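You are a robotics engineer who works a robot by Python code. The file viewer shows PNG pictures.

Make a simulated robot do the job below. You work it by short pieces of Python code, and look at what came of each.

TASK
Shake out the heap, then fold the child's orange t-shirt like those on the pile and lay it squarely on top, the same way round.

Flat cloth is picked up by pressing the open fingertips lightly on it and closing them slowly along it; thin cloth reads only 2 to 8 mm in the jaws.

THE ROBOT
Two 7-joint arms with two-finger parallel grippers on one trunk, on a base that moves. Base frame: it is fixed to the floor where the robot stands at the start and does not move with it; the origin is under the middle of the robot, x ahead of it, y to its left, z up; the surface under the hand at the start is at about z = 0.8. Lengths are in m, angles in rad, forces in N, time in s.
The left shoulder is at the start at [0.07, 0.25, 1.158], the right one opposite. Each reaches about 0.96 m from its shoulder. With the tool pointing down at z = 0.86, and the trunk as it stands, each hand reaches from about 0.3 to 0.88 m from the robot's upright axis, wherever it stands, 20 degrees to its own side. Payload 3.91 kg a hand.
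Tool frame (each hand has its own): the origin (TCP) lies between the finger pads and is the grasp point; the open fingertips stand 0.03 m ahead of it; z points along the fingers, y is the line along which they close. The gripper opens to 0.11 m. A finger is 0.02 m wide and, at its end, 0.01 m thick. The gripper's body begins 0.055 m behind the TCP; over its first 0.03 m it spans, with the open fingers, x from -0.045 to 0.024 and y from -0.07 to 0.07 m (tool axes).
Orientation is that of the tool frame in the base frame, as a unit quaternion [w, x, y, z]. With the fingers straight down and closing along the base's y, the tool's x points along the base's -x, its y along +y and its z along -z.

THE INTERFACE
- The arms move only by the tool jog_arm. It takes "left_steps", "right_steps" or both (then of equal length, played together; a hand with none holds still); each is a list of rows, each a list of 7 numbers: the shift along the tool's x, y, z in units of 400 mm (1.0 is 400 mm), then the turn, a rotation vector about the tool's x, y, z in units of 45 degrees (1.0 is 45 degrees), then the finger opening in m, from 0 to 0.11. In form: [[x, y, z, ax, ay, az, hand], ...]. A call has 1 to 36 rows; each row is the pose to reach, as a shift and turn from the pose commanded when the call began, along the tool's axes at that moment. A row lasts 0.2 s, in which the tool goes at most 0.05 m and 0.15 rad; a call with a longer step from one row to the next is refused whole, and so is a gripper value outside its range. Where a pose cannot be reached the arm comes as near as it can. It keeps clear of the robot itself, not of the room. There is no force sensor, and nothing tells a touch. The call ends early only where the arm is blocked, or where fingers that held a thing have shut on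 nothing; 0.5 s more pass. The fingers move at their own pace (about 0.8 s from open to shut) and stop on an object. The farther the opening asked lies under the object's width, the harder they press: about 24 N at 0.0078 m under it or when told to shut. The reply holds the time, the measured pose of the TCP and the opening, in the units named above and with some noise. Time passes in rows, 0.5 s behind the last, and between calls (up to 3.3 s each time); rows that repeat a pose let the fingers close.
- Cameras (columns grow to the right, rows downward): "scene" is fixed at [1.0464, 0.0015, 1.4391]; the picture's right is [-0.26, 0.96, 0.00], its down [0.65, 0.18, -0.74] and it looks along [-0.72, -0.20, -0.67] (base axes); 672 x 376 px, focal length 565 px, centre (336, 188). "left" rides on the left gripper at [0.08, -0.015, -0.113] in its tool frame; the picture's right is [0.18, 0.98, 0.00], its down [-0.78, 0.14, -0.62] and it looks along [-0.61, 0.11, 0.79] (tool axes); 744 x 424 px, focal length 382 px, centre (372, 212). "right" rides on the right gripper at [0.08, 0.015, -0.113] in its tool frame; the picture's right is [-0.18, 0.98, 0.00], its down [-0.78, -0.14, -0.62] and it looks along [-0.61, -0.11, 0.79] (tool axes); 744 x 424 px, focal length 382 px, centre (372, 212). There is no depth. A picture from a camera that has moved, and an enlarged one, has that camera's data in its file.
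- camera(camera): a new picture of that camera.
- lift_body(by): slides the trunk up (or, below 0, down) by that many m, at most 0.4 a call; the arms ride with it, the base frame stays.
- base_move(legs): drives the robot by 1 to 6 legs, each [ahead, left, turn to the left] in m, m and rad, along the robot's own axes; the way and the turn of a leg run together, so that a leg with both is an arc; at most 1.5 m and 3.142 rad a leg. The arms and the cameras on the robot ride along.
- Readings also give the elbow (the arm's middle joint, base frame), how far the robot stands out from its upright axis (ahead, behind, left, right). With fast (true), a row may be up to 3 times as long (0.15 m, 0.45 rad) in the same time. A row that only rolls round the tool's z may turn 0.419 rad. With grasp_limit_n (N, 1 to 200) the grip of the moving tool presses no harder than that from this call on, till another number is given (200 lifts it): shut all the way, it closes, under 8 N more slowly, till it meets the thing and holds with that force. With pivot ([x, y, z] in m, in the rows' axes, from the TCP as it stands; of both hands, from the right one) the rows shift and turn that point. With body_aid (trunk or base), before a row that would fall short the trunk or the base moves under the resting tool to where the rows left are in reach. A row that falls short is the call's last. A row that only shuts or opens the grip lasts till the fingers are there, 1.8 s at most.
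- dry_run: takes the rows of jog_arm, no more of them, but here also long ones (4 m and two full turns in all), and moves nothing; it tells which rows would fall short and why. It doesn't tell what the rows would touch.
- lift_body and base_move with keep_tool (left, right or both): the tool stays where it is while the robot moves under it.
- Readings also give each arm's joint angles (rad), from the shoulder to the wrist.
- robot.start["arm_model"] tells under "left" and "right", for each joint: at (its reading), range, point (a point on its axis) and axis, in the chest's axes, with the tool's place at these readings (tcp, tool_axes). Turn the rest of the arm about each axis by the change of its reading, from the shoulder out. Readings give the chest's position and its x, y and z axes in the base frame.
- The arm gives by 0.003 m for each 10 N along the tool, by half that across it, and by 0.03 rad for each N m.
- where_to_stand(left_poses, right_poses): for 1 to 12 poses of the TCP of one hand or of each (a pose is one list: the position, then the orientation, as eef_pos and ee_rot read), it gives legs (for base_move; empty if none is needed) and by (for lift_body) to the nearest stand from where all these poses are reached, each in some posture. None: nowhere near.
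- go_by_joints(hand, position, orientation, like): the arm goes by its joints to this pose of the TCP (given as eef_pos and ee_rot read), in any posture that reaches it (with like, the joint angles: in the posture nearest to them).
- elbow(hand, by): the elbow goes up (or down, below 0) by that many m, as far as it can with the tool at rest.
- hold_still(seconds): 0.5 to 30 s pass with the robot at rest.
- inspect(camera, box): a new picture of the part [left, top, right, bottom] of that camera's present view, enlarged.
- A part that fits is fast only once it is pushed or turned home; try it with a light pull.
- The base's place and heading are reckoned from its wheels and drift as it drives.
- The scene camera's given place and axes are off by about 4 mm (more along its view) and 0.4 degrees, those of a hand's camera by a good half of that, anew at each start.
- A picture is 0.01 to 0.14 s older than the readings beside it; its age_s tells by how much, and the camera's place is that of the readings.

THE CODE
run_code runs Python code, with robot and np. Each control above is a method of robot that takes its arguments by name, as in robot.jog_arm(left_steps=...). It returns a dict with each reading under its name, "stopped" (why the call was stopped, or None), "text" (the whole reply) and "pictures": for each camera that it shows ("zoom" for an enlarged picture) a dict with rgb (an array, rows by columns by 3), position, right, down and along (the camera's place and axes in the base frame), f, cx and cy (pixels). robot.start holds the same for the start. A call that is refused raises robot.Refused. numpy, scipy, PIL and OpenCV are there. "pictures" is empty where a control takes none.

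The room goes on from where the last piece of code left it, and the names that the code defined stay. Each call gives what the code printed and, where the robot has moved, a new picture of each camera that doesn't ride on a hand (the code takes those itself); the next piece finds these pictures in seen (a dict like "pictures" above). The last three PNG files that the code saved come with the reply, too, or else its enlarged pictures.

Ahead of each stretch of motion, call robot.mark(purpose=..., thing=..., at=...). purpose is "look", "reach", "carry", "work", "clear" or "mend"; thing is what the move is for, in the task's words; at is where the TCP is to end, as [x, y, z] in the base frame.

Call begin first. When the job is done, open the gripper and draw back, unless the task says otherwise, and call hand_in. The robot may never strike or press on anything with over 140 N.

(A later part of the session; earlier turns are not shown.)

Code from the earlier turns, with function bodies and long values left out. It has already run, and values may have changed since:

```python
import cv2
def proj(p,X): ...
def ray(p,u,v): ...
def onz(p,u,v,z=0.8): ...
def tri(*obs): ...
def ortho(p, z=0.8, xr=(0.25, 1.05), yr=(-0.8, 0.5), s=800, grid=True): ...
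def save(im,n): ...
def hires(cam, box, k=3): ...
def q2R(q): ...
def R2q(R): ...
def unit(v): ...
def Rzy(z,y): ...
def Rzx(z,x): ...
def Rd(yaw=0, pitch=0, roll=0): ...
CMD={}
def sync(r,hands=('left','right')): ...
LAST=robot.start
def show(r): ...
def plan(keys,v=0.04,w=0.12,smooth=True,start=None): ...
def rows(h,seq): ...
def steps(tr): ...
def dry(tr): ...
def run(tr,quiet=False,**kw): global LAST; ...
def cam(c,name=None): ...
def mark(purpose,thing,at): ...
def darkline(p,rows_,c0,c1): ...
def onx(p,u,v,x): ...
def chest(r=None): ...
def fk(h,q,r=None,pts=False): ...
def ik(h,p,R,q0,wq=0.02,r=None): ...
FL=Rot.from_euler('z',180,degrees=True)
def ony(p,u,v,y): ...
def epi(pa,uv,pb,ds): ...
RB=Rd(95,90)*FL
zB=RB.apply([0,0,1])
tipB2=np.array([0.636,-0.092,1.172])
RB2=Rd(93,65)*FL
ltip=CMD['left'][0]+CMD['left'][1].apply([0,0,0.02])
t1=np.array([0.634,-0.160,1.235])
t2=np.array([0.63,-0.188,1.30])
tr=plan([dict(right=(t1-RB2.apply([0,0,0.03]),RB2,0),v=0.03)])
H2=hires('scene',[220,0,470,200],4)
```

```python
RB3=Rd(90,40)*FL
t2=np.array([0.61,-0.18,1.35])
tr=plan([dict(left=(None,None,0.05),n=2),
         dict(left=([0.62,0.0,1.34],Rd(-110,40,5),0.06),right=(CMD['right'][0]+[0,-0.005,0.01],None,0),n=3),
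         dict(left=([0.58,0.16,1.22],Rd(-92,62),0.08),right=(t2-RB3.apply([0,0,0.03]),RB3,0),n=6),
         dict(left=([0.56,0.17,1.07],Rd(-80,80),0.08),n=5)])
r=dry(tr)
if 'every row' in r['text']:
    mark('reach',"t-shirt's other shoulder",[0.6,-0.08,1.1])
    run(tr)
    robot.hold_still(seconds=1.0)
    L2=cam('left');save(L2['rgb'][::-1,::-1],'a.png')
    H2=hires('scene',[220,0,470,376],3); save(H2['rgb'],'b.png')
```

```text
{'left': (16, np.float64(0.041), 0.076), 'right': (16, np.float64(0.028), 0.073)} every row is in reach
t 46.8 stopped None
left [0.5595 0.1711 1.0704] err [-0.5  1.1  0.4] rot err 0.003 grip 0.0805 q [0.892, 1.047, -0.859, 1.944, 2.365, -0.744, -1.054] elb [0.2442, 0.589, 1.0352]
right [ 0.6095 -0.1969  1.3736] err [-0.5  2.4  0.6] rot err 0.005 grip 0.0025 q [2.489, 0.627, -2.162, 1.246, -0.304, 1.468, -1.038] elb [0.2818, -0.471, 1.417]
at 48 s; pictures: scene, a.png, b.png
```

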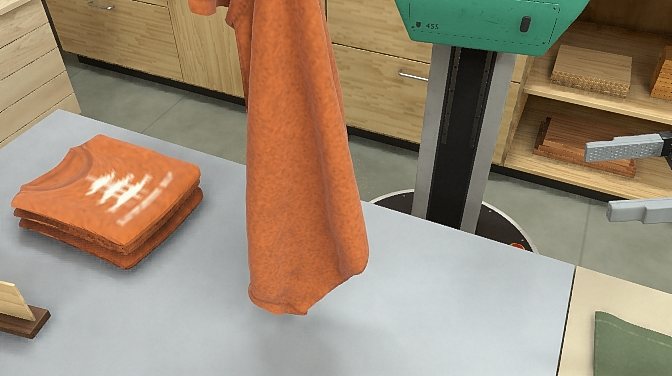

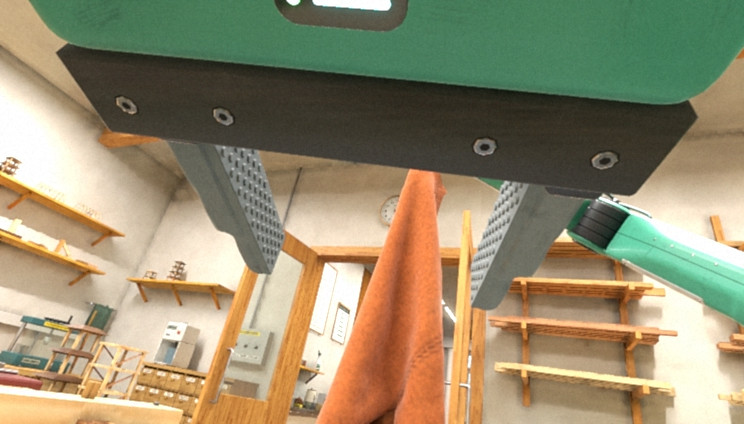

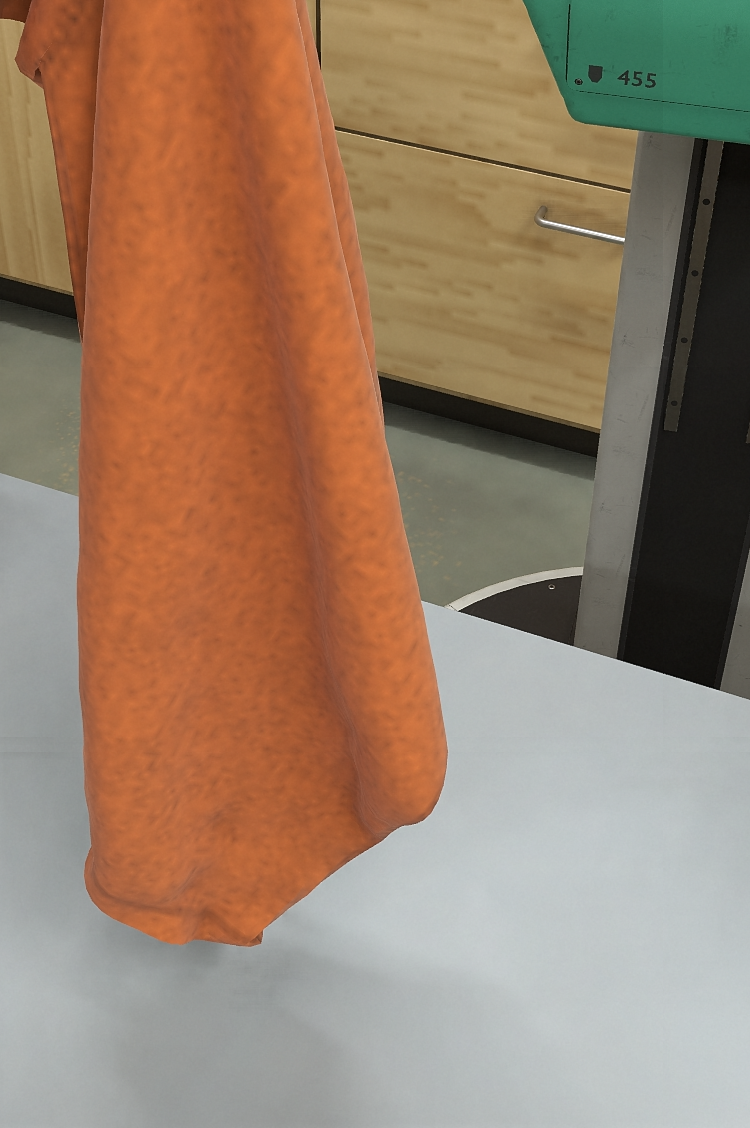

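```python
H4=hires('left',[270,0,450,270],4); save(H4['rgb'][::-1,::-1],'a.png')
R4=cam('right','b.png')
H5=hires('right',[230,0,480,260],4); save(H5['rgb'],'c.png')
```

```text
at 48 s; pictures: a.png, b.png, c.png
```

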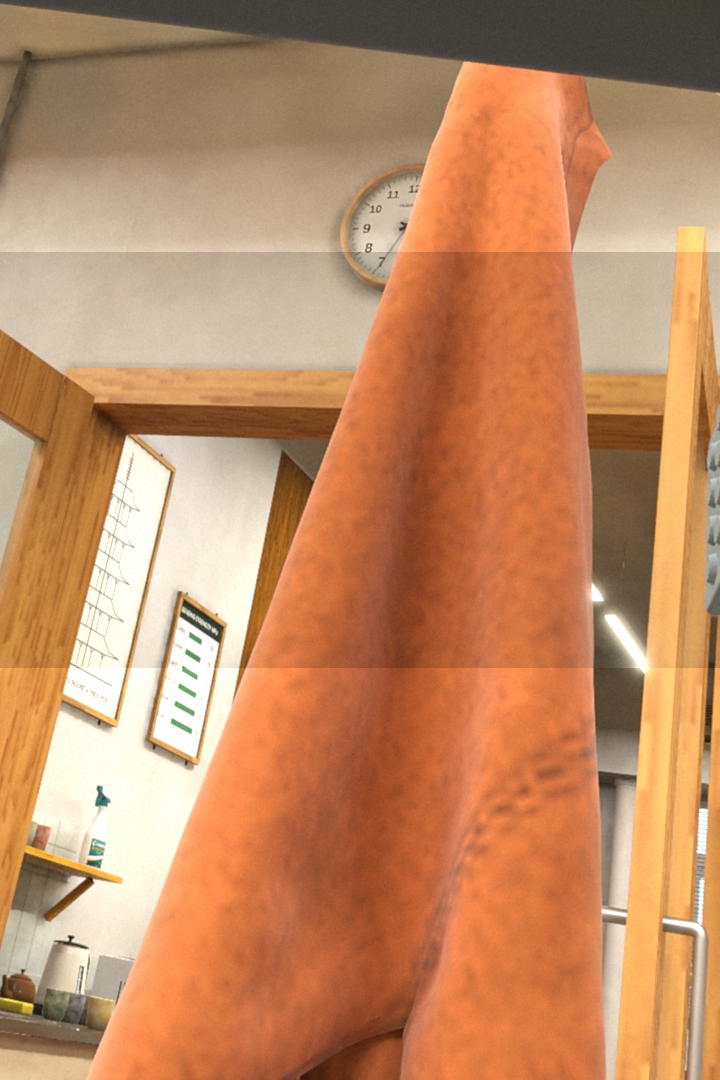

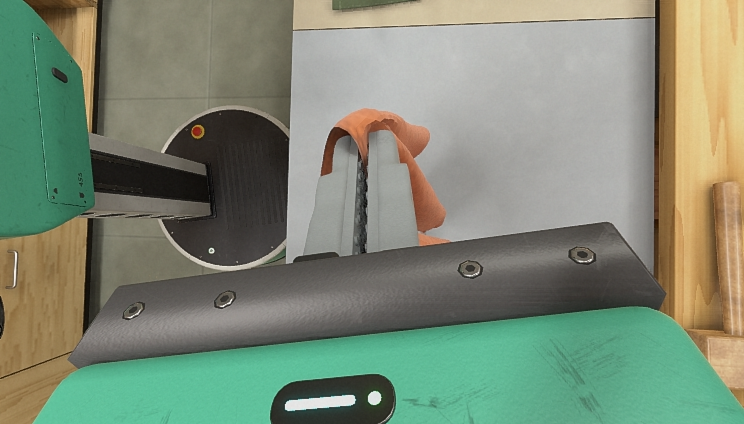

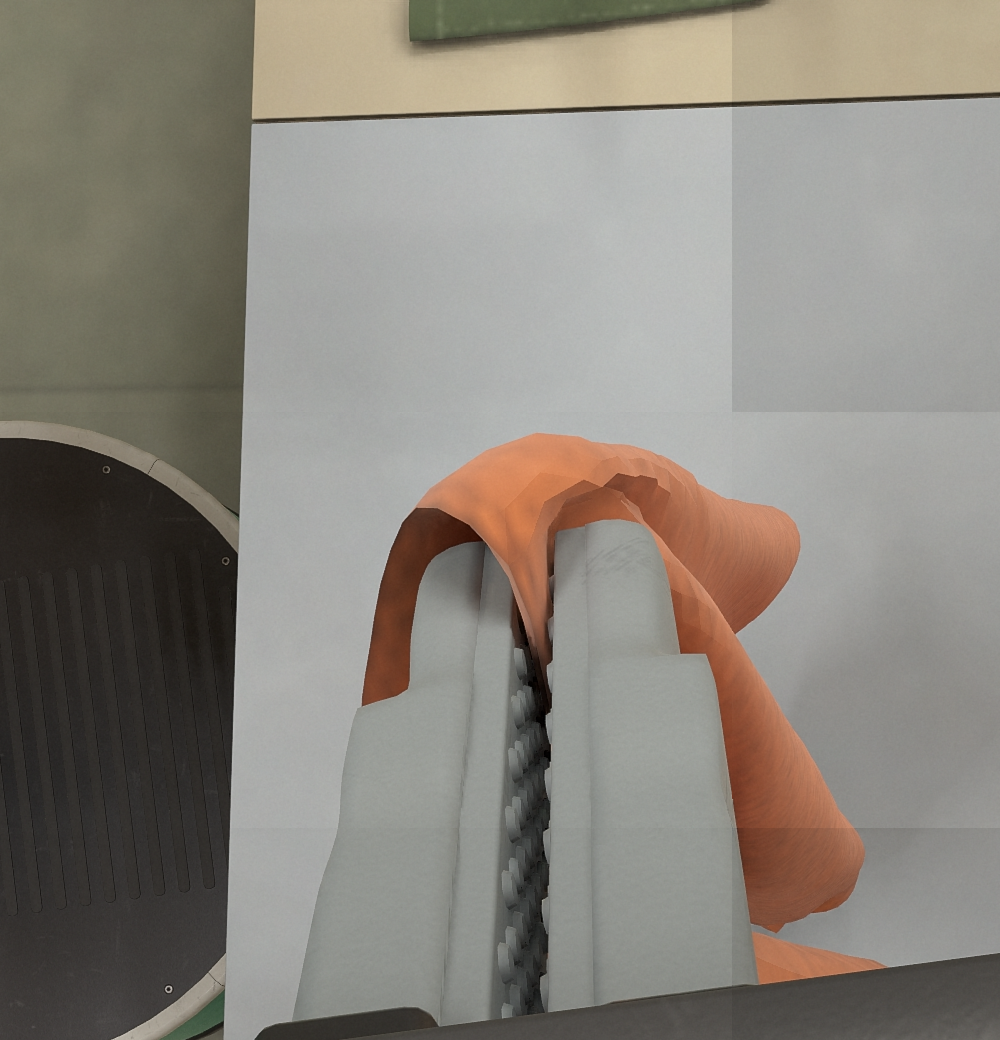

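```python
hh,ww=H4['rgb'].shape[:2]
print([ony(H4,ww-590,hh-760,y) for y in (-0.15,-0.18,-0.21)])
print([ony(H4,ww-608,hh-155,y) for y in (-0.15,-0.18,-0.21)])
RB4=Rd(-5,35)*FL
t2=np.array([0.62,-0.15,1.35])
tr=plan([dict(right=(t2-RB4.apply([0,0,0.03]),RB4,0),left=([0.51,0.07,1.10],Rd(-62,72),0.06))],w=0.125)
r=dry(tr)
if 'every row' in r['text']:
    run(tr)
    robot.hold_still(seconds=1.0)
    H4=hires('left',[250,0,480,270],4); save(H4['rgb'][::-1,::-1],'a.png')
    H2=hires('scene',[220,0,470,376],3); save(H2['rgb'],'b.png')
```

```text
[array([ 0.5523, -0.15  ,  1.0914]), array([ 0.5542, -0.18  ,  1.0968]), array([ 0.5561, -0.21  ,  1.1022])]
[array([ 0.5639, -0.15  ,  1.2866]), array([ 0.5666, -0.18  ,  1.3053]), array([ 0.5693, -0.21  ,  1.3239])]
{'left': (14, np.float64(0.008), 0.025), 'right': (14, np.float64(0.004), 0.119)} every row is in reach
t 51.4 stopped None
left [0.5094 0.0715 1.1003] err [-0.6  1.5  0.3] rot err 0.003 grip 0.0615 q [1.29, 0.993, -1.241, 2.302, 1.134, -0.518, 0.396] elb [0.2972, 0.5748, 1.099]
right [ 0.6022 -0.1468  1.3747] err [-0.7  1.7  0.1] rot err 0.004 grip 0.0025 q [2.651, 0.469, -2.087, 1.574, -1.175, 1.346, 1.014] elb [0.2501, -0.4159, 1.475]
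at 53 s; pictures: scene, a.png, b.png
```

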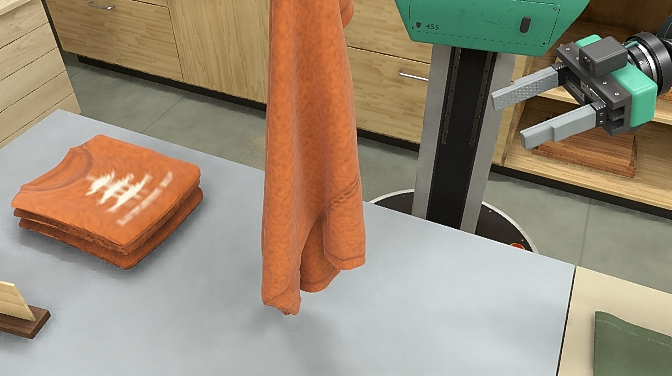

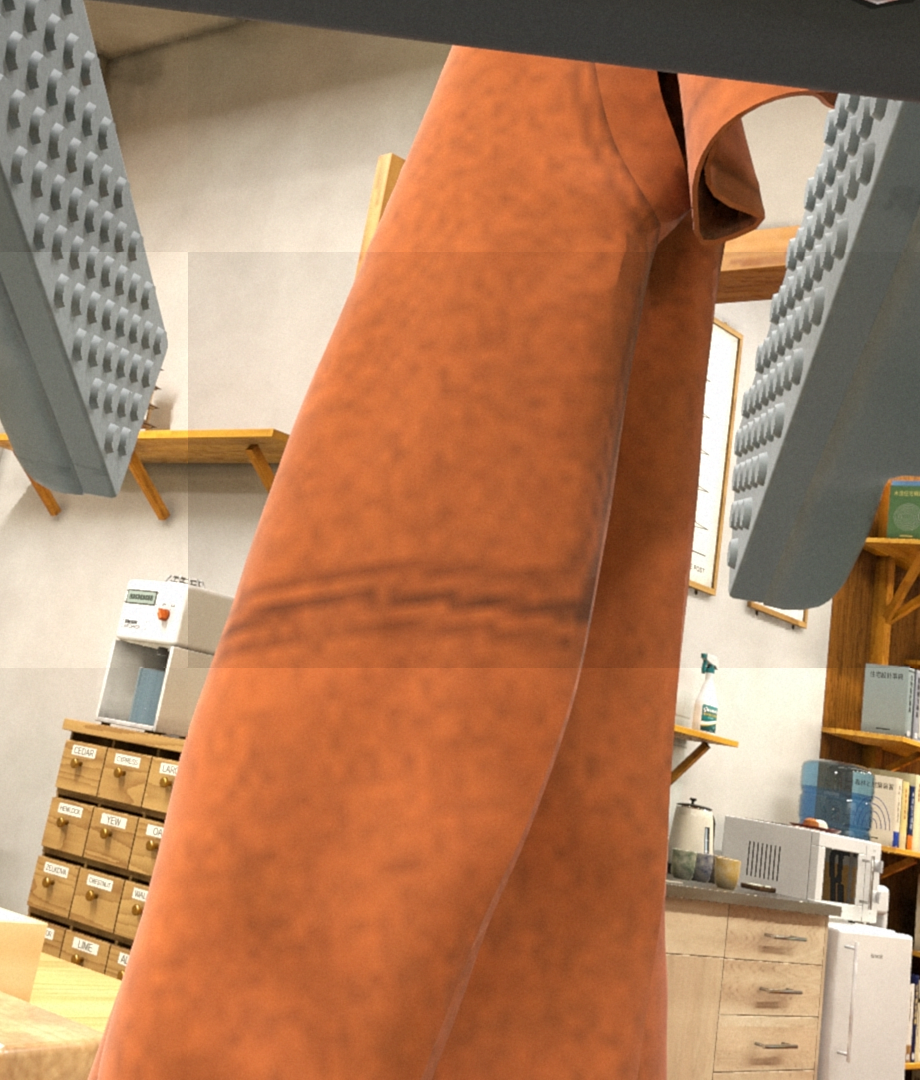

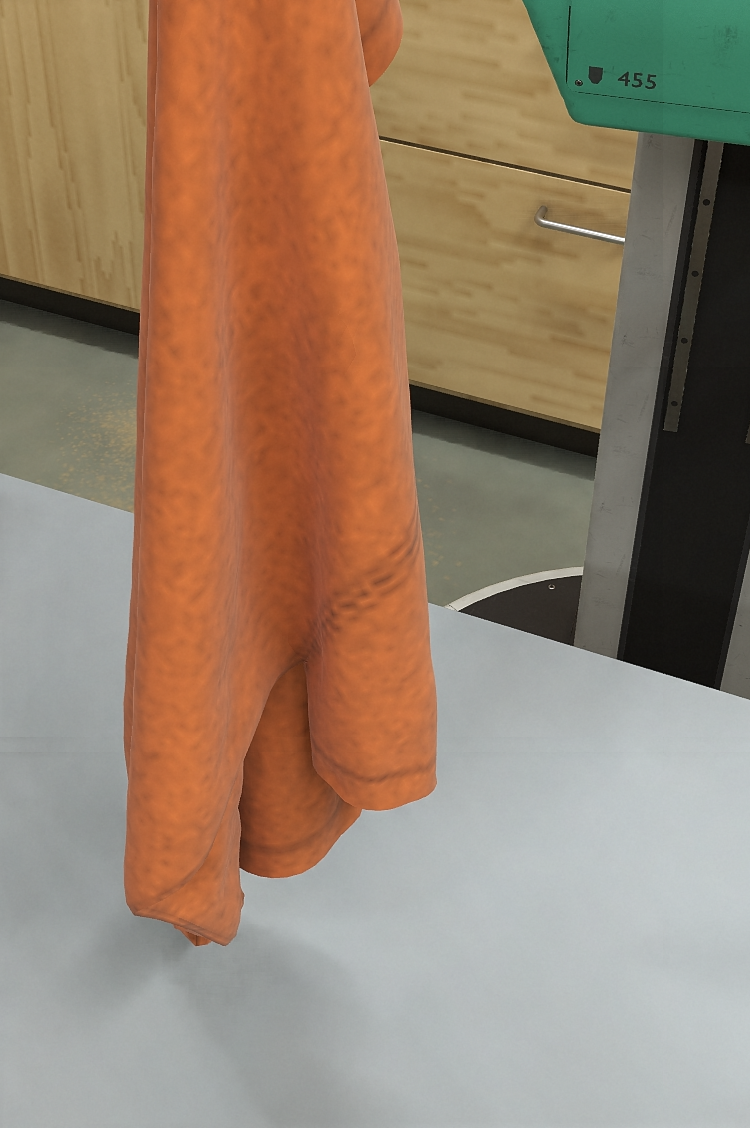

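```python
hh,ww=H4['rgb'].shape[:2]
fl=lambda u,v:(ww-u,hh-v)
seamL=np.array([(225,635),(260,618),(300,606),(350,598),(400,596),(450,600),(500,606),(550,610),(590,608)],float)
ts=np.linspace(0,len(seamL)-1,200);sl=np.stack([np.interp(ts,range(len(seamL)),seamL[:,i]) for i in (0,1)],1)
for uv in [(418,538),(400,560),(380,580),(355,598),(335,612)]:
    best=min(((np.abs(tri((H2,*uv),(H4,*fl(*s)))[1]).sum(),tuple(s)) for s in sl))
    print(uv,np.round(best[1]),round(best[0],1),tri((H2,*uv),(H4,*fl(*best[1])))[0])
print(H4['position'])
d=ray(H4,*fl(590,608))
for t in np.arange(0.24,0.36,0.02): X=H4['position']+d*t;print(round(t,2),X,proj(H2,X))
d=ray(H4,*fl(400,596))
for t in np.arange(0.24,0.36,0.02): X=H4['position']+d*t;print(round(t,2),X,proj(H2,X))
R4=cam('right','b.png')
```

```text
(418, 538) [245. 625.] 0.7 [ 0.6485 -0.0845  1.0842]
(400, 560) [225. 635.] 5.4 [ 0.6569 -0.0883  1.0817]
(380, 580) [225. 635.] 29.0 [ 0.6634 -0.0937  1.0806]
(355, 598) [225. 635.] 46.7 [ 0.6705 -0.1004  1.0799]
(335, 612) [225. 635.] 59.8 [ 0.676  -0.1057  1.0795]
[0.4358 0.182  1.0594]
0.24 [ 0.5415 -0.0315  1.0883] [633.4313 364.2328]
0.26 [ 0.5503 -0.0493  1.0907] [580.3756 364.8788]
0.28 [ 0.5591 -0.0671  1.0931] [526.5298 365.5345]
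0.3 [ 0.5679 -0.0849  1.0955] [471.8762 366.2   ]
0.32 [ 0.5767 -0.1027  1.0979] [416.3966 366.8756]
0.34 [ 0.5855 -0.1205  1.1003] [360.0719 367.5614]
0.24 [ 0.5666 -0.0176  1.0852] [662.4268 418.6151]
0.26 [ 0.5775 -0.0342  1.0874] [610.2519 424.4253]
0.28 [ 0.5884 -0.0508  1.0895] [556.9859 430.3569]
0.3 [ 0.5993 -0.0674  1.0917] [502.5944 436.4138]
0.32 [ 0.6102 -0.0841  1.0938] [447.0412 442.6001]
0.34 [ 0.6211 -0.1007  1.096 ] [390.2889 448.92  ]
at 53 s; pictures: b.png
```

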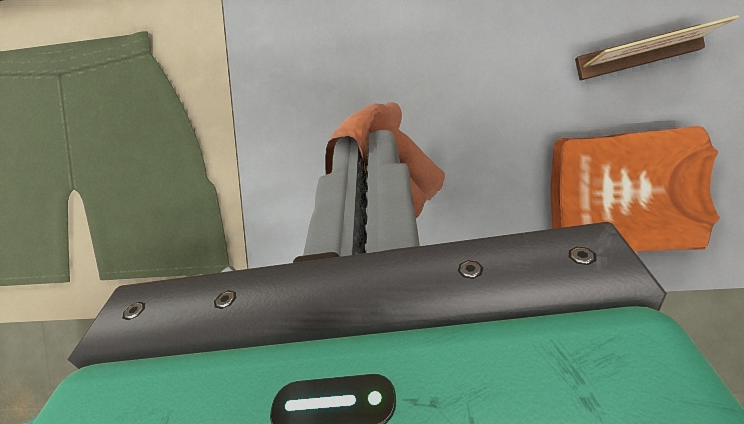

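```python
HP=hires('right',[540,0,744,270],4); save(HP['rgb'],'a.png')
save(ortho(HP,z=0.853,xr=(0.33,0.70),yr=(-0.72,-0.33),s=2200),'b.png')
qr=np.array(LAST['right_joint angles']);ql=np.array(LAST['left_joint angles'])
t2=np.array([0.68,-0.15,1.35])
for R in (Rd(-70,15,0)*FL,Rd(-70,20,20)*FL,Rd(-70,10,25)*FL):
    p=t2-R.apply([0,0,0.03])
    q,e,e2=ik('right',p,R,qr);print(np.round(q,2),round(e,4),round(e2,3),fk('right',q,pts=True)[2][3],R.apply([0,0,1]))
    dry(plan([dict(right=(p,R,0),left=([0.54,-0.045,1.10],Rd(-35,78),0.05))]))
```

```text
[ 2.39  0.08 -2.2   0.75 -0.93  1.9   1.67] 0.0 0.0 [ 0.3529 -0.2639  1.4411] [ 0.0885 -0.2432 -0.9659]
{'left': (10, np.float64(0.012), 0.048), 'right': (10, np.float64(0.007), 0.118)} every row is in reach
[ 2.57  0.25 -2.24  1.2  -1.02  1.47  1.83] 0.0 0.0 [ 0.2938 -0.3293  1.4801] [ 0.4313 -0.185  -0.883 ]
{'left': (9, np.float64(0.013), 0.054), 'right': (9, np.float64(0.007), 0.116)} every row is in reach
[ 2.56  0.34 -2.2   1.25 -0.95  1.36  1.86] 0.0 0.0 [ 0.2888 -0.3652  1.4723] [ 0.451  -0.0033 -0.8925]
{'left': (10, np.float64(0.012), 0.048), 'right': (10, np.float64(0.006), 0.112)} every row is in reach
at 53 s; pictures: scene, a.png, b.png
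```

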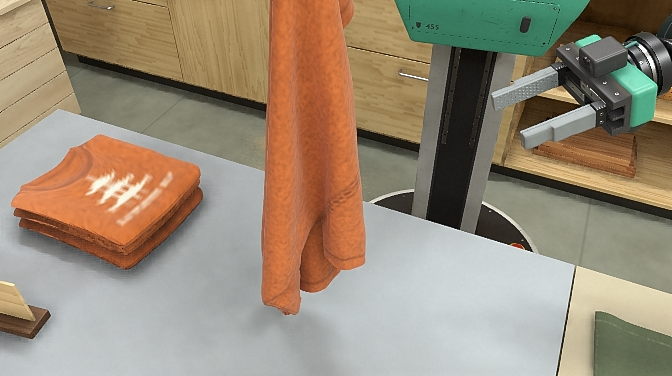

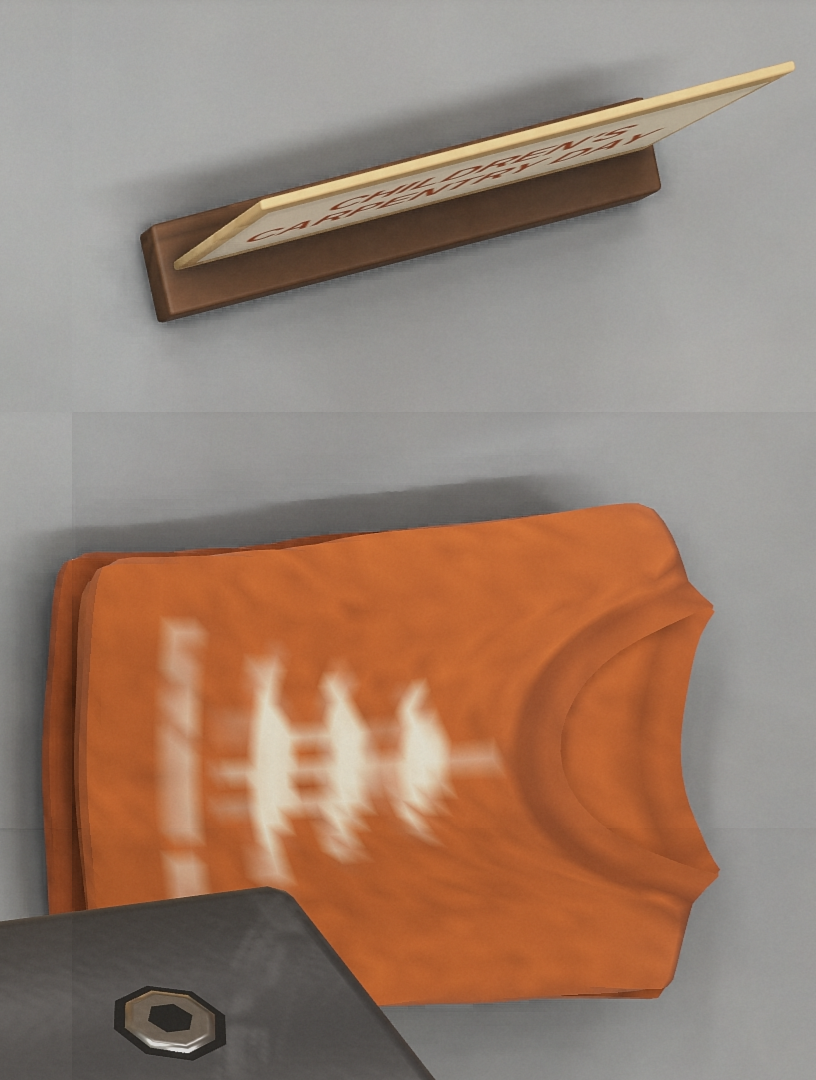

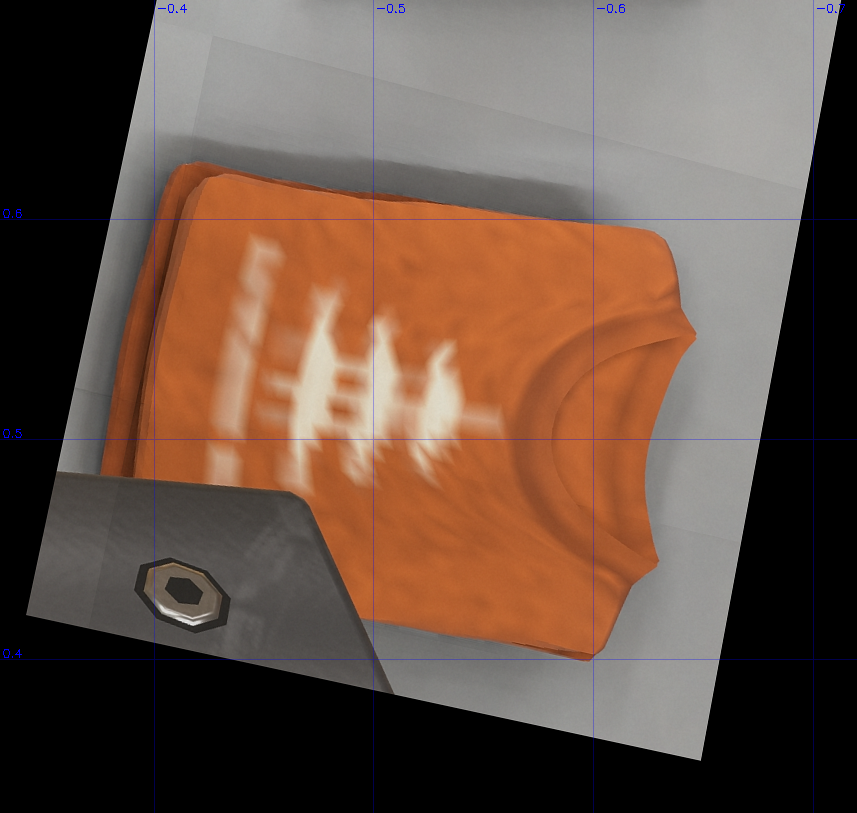

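```python
R=Rd(-70,20,18)*FL;t2=np.array([0.67,-0.15,1.35])
tr=plan([dict(right=(t2-R.apply([0,0,0.03]),R,0),left=([0.575,-0.01,1.10],Rd(-37,80),0.05))],w=0.11)
r=dry(tr)
if 'every row' in r['text']:
    run(tr)
    robot.hold_still(seconds=1.0)
    L5=cam('left');save(L5['rgb'][::-1,::-1],'a.png')
    H2=hires('scene',[240,0,490,376],3); save(H2['rgb'],'b.png')
```

```text
{'left': (10, np.float64(0.01), 0.046), 'right': (10, np.float64(0.006), 0.105)} every row is in reach
t 55.5 stopped None
left [ 0.5741 -0.0094  1.1002] err [-0.9  0.6  0.2] rot err 0.005 grip 0.0495 q [1.058, 0.55, -1.091, 2.217, 0.244, -1.019, 0.958] elb [0.38, 0.4439, 0.9941]
right [ 0.6569 -0.1418  1.3769] err [-1.1  2.2  0.1] rot err 0.008 grip 0.0025 q [2.548, 0.265, -2.159, 1.22, -1.072, 1.545, 1.869] elb [0.297, -0.3391, 1.4759]
at 58 s; pictures: scene, a.png, b.png
```

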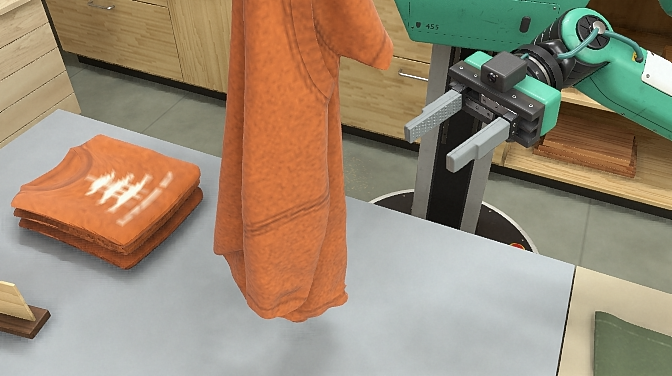

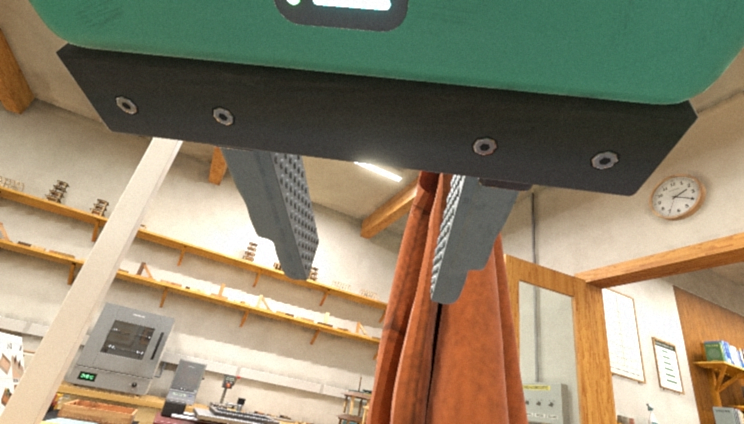

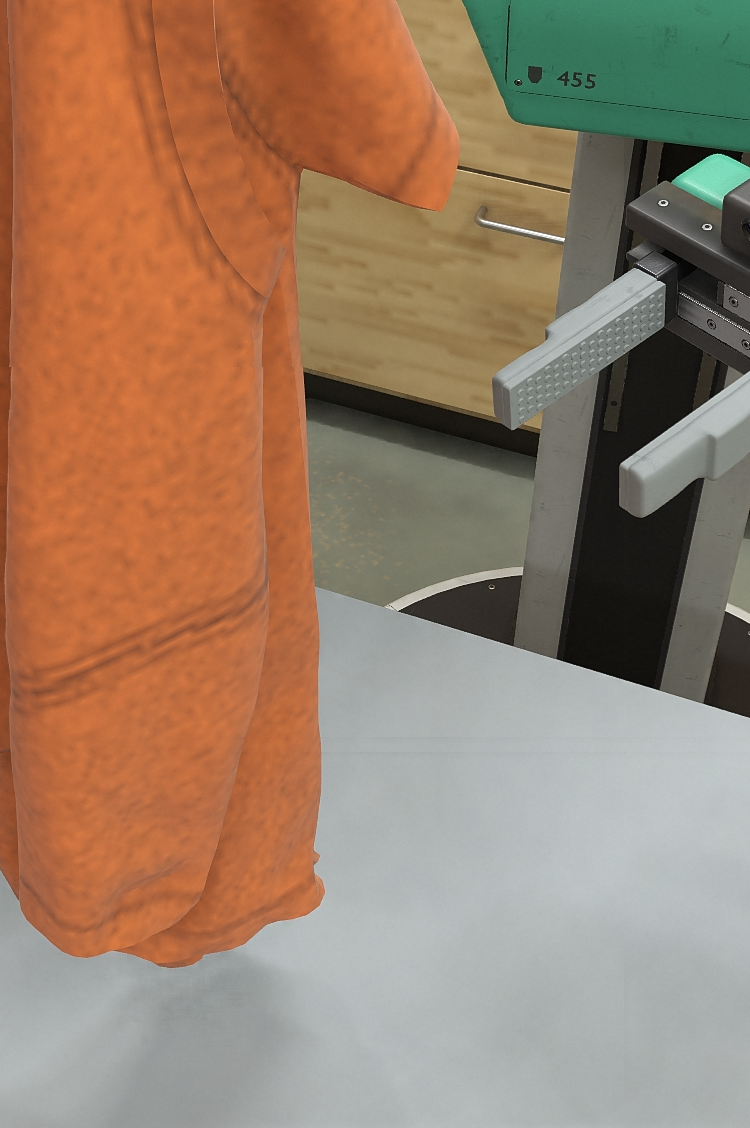

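```python
H4=hires('left',[200,0,400,200],5); save(H4['rgb'][::-1,::-1],'a.png')
hh,ww=H4['rgb'].shape[:2]
d=ray(H2,268,598)
for t in np.arange(0.46,0.58,0.01): X=H2['position']+d*t;print(round(t,2),X,np.round([ww,hh]-proj(H4,X)))
```

```text
0.46 [ 0.7243 -0.0924  1.1245] [ 50. 330.]
0.47 [ 0.7172 -0.0945  1.1176] [ 76. 370.]
0.48 [ 0.7102 -0.0965  1.1108] [104. 413.]
0.49 [ 0.7032 -0.0985  1.1039] [134. 458.]
0.5 [ 0.6962 -0.1006  1.0971] [165. 506.]
0.51 [ 0.6892 -0.1026  1.0903] [198. 557.]
0.52 [ 0.6822 -0.1047  1.0834] [233. 610.]
0.53 [ 0.6752 -0.1067  1.0766] [270. 667.]
0.54 [ 0.6682 -0.1088  1.0697] [309. 727.]
0.55 [ 0.6612 -0.1108  1.0629] [351. 792.]
0.56 [ 0.6542 -0.1128  1.0561] [396. 860.]
0.57 [ 0.6472 -0.1149  1.0492] [444. 934.]
at 58 s; pictures: a.png
```

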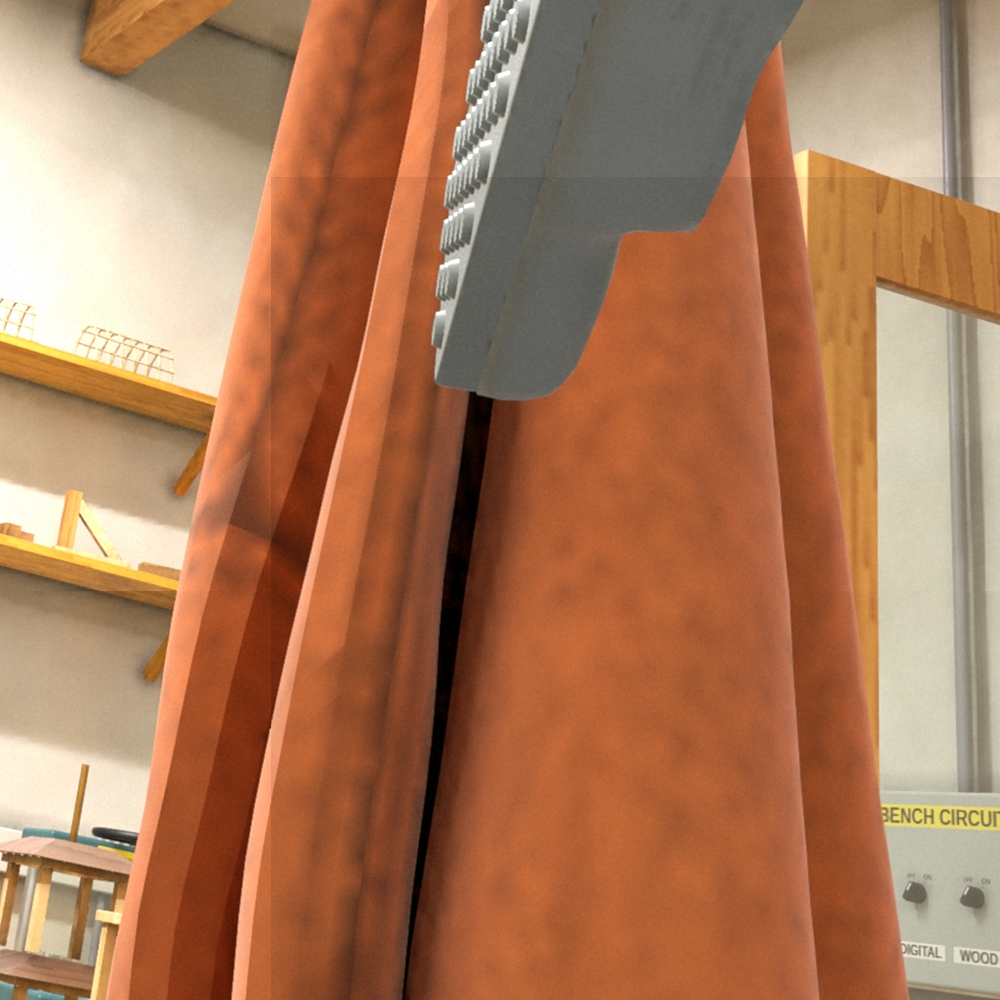

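```python
print(tri((H2,268,598),(H4,*fl(222,530))))
def match(pa,uv,pb,curve):
    curve=np.array(curve,float);ts=np.linspace(0,len(curve)-1,300);sl=np.stack([np.interp(ts,range(len(curve)),curve[:,i]) for i in (0,1)],1)
    best=min(((np.abs(tri((pa,*uv),(pb,*s))[1]).sum(),tuple(s)) for s in sl))
    return tri((pa,*uv),(pb,*best[1]))[0],np.round(best[1]),round(best[0],1)
sil=[(298,200),(298,300),(304,420),(313,550),(319,650),(321,780)]
for uv in [(375,400),(345,520),(315,650),(460,400),(400,520)]:
    print(uv,match(H4,fl(*uv),H2,sil))
print(H4['position'])
R4=cam('right','b.png')
H5=hires('right',[230,0,480,260],4); save(H5['rgb'],'c.png')
print(proj(H5,[0.691,-0.104,1.094]))
```

```text
(array([ 0.6888, -0.1036,  1.0927]), [array([-2.7, -7.5]), array([ 14.2, -10.2])])
(375, 400) (array([ 0.6526, -0.0999,  1.1073]), array([308., 482.]), np.float64(2.4))
(345, 520) (array([ 0.6537, -0.0986,  1.0922]), array([311., 521.]), np.float64(2.0))
(315, 650) (array([ 0.6547, -0.0973,  1.0765]), array([314., 561.]), np.float64(1.2))
(460, 400) (array([ 0.6407, -0.1036,  1.1073]), array([306., 456.]), np.float64(2.5))
(400, 520) (array([ 0.6464, -0.1009,  1.0922]), array([310., 506.]), np.float64(0.5))
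[0.4667 0.0546 1.041 ]
[781.3406 567.6938]
at 58 s; pictures: b.png, c.png
```

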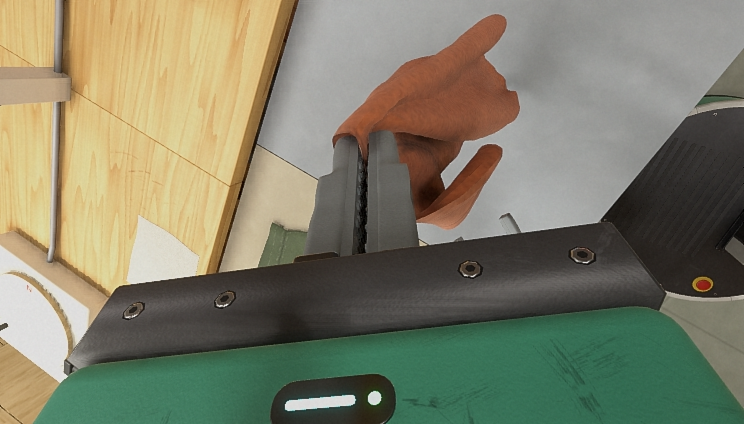

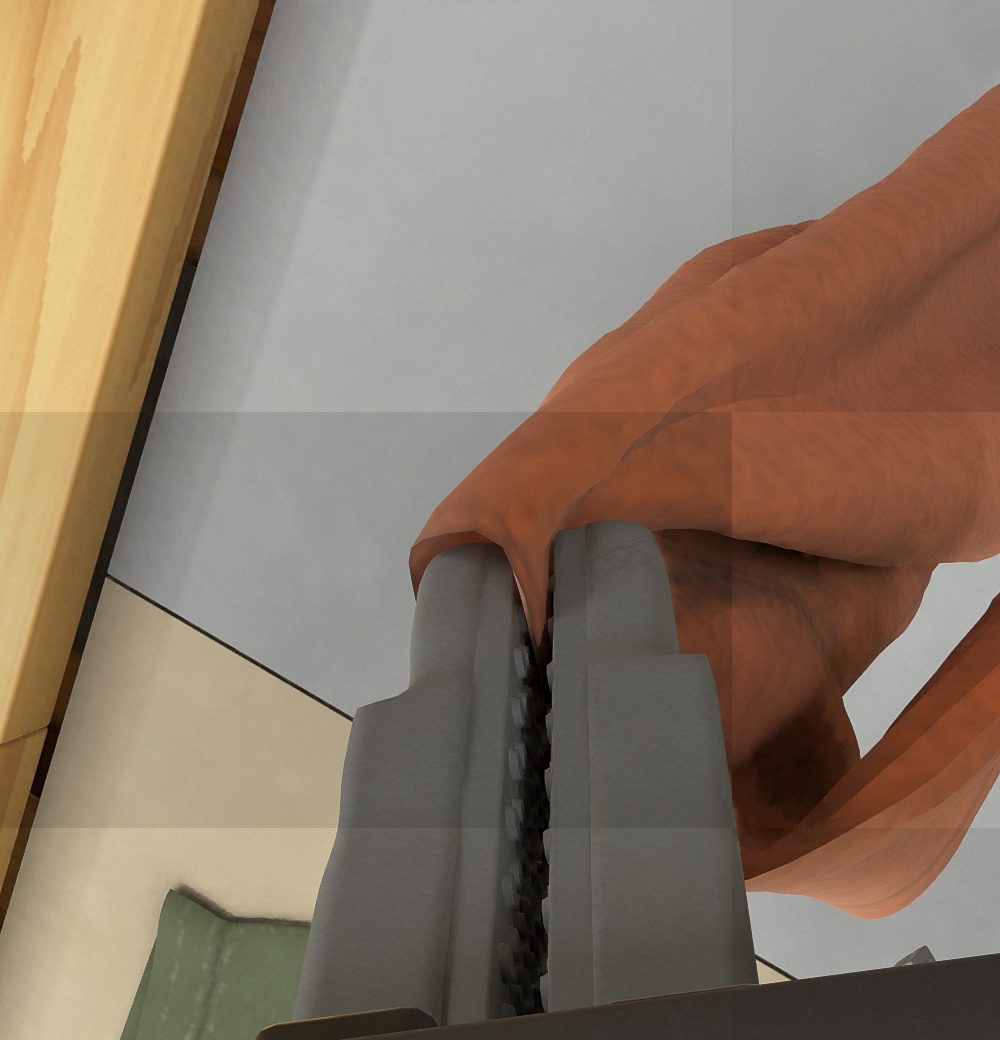

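```python
RA=Rd(-68,88);zA=RA.apply([0,0,1])
tipA=np.array([0.698,-0.125,1.092])
tr=plan([dict(left=(tipA-zA*0.075,RA,0.034))],v=0.03,w=0.11)
r=dry(tr)
def overlay(p,tip,R,g,L=0.045):
    im=p['rgb'].copy()
    for s in (-1,1):
        for d in np.linspace(0,L,6):
            for dx in (-0.01,0.01):
                uv=proj(p,tip+R.apply([dx,s*g/2,-d]));cv2.circle(im,tuple(int(x) for x in uv),2,(0,255,0) if d==0 else (0,0,255),-1)
    return im
if 'every row' in r['text']:
    mark('reach',"t-shirt's other shoulder",tipA-zA*0.03)
    run(tr)
    L5=cam('left');save(overlay(L5,tipA,RA,0.034)[::-1,::-1],'a.png')
    H2=hires('scene',[240,100,490,300],4); save(overlay(H2,tipA,RA,0.034),'b.png')
```

```text
{'left': (6, np.float64(0.018), 0.093)} every row is in reach
t 60.1 stopped None
left [ 0.6695 -0.0547  1.0952] err [-0.4  0.8  0.6] rot err 0.002 grip 0.0335 q [1.534, 0.56, -1.662, 1.689, 0.901, 0.091, 0.62] elb [0.4192, 0.4462, 1.144]
right [ 0.6573 -0.1419  1.3769] err [-0.7  2.1  0.1] rot err 0.006 grip 0.0025 q [2.55, 0.264, -2.161, 1.216, -1.07, 1.548, 1.874] elb [0.2968, -0.3381, 1.476]
at 60 s; pictures: scene, a.png, b.png
```

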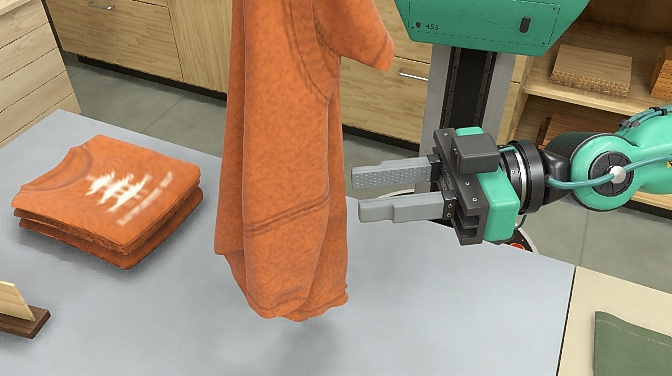

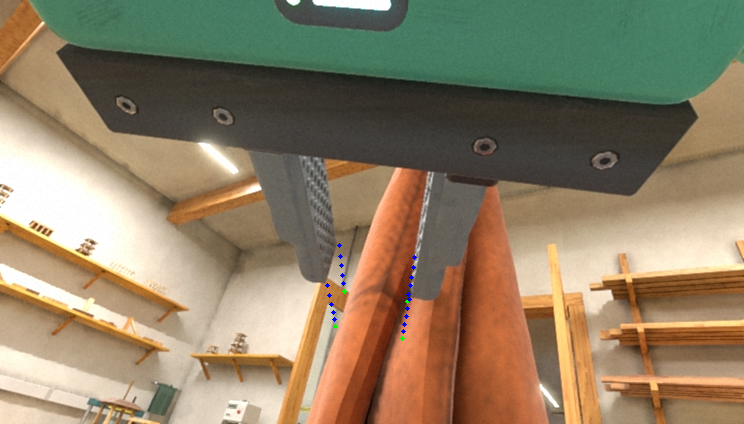

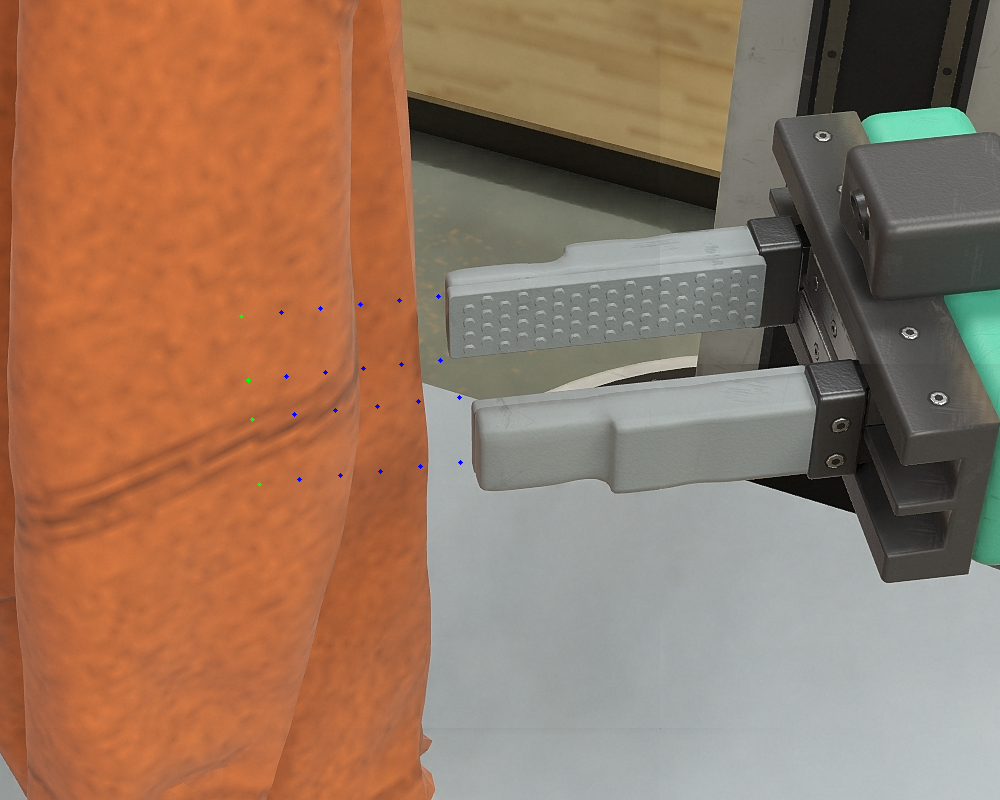

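```python
X,res=tri((L5,744-385,424-293),(H4,*fl(222,530)),(H2,356,380));print(X,res)
tipA=np.array([0.699,-0.122,1.093])
tr=plan([dict(left=(tipA-zA*0.03,RA,0.032),v=0.02)])
run(tr)
L6=cam('left');save(L6['rgb'][::-1,::-1],'a.png')
H2=hires('scene',[240,100,490,300],4); save(H2['rgb'],'b.png')
```

```text
[ 0.6847 -0.1037  1.0931] [array([ 3.2, -0.4]), array([-4.7, -5.5]), array([ 2.3, -6.1])]
t 61.5 stopped None
left [ 0.6873 -0.0936  1.0953] err [-0.5  0.6  1.3] rot err 0.003 grip 0.0335 q [1.531, 0.454, -1.655, 1.587, 0.897, 0.086, 0.628] elb [0.4382, 0.4081, 1.142]
right [ 0.6571 -0.1419  1.3769] err [-0.9  2.1  0.1] rot err 0.006 grip 0.0025 q [2.55, 0.264, -2.161, 1.218, -1.07, 1.548, 1.874] elb [0.2968, -0.3381, 1.476]
at 63 s; pictures: scene, a.png, b.png
```

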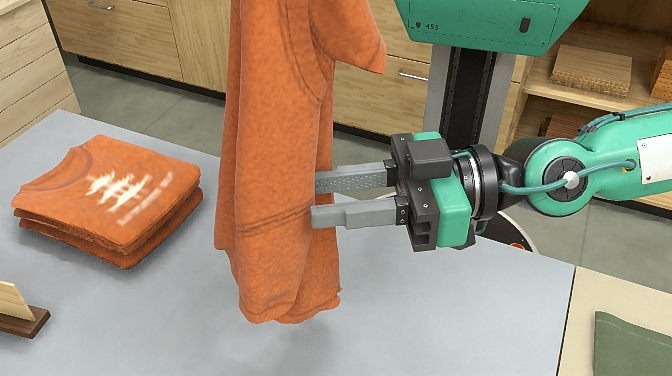

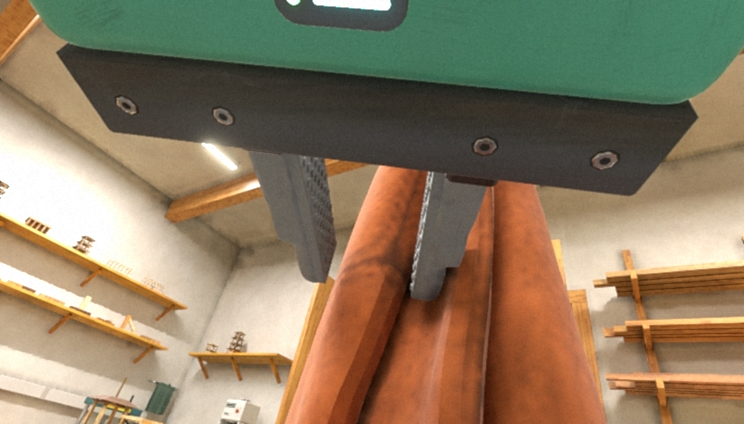

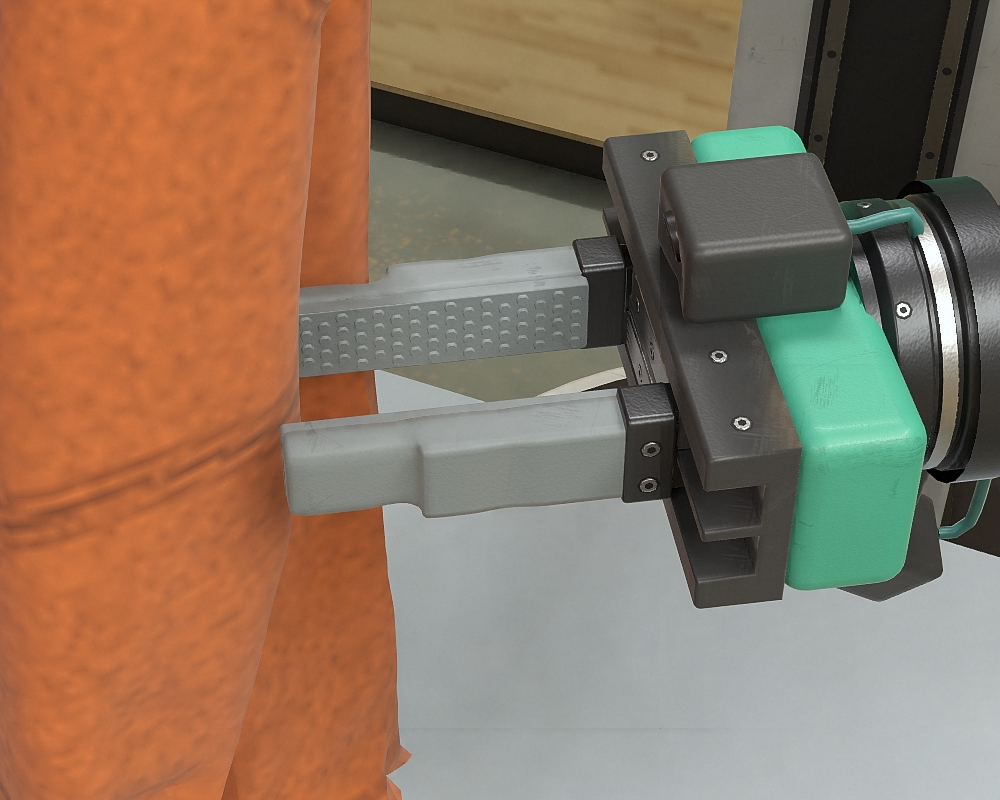

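```python
RA=Rd(-64,88);zA=RA.apply([0,0,1])
tipA=np.array([0.713,-0.135,1.092])
tr=plan([dict(left=(tipA-zA*0.03,RA,0.032),n=2)])
run(tr)
L6=cam('left');save(L6['rgb'][::-1,::-1],'a.png')
H2=hires('scene',[220,100,470,300],4); save(H2['rgb'],'b.png')
```

```text
t 63.9 stopped None
left [ 0.6992 -0.1069  1.095 ] err [-0.7  1.2  2. ] rot err 0.003 grip 0.0335 q [1.421, 0.414, -1.501, 1.564, 0.864, -0.047, 0.567] elb [0.4402, 0.393, 1.1041]
right [ 0.6572 -0.1422  1.3768] err [-0.8  1.8 -0. ] rot err 0.006 grip 0.0025 q [2.55, 0.264, -2.161, 1.218, -1.07, 1.548, 1.874] elb [0.2968, -0.3381, 1.476]
at 66 s; pictures: scene, a.png, b.png
```

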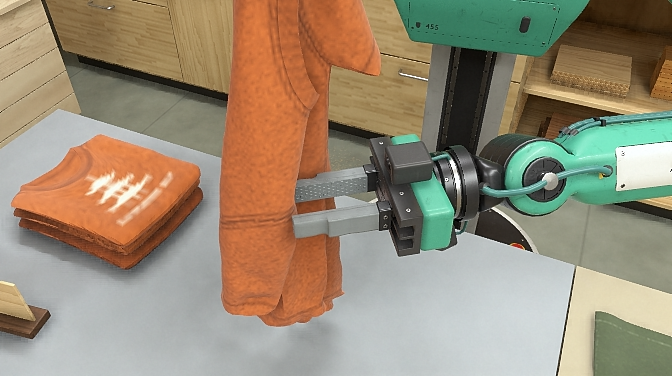

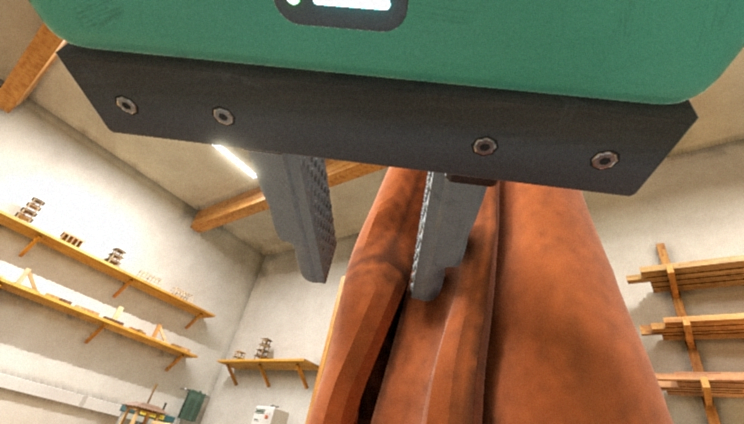

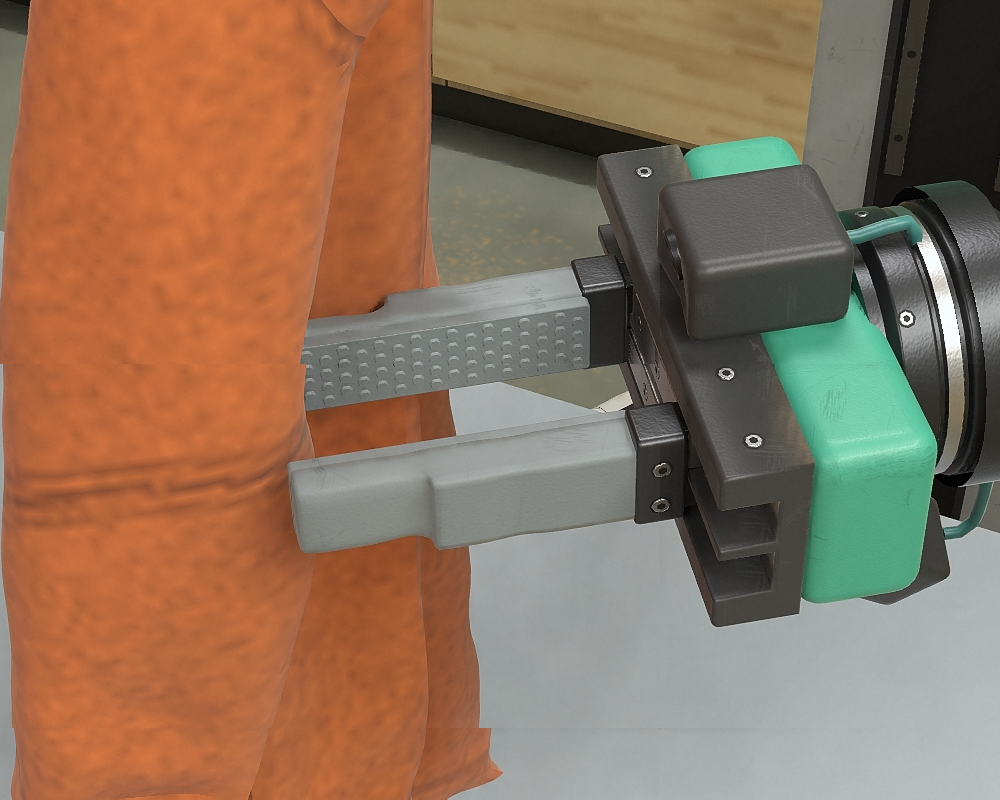

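```python
H6=hires('left',[270,60,460,230],5); save(H6['rgb'][::-1,::-1],'a.png')
H2=hires('scene',[220,100,470,300],4); save(H2['rgb'],'b.png')
hh,ww=H6['rgb'].shape[:2]
R4=cam('right','c.png')
```

```text
at 66 s; pictures: a.png, b.png, c.png
```

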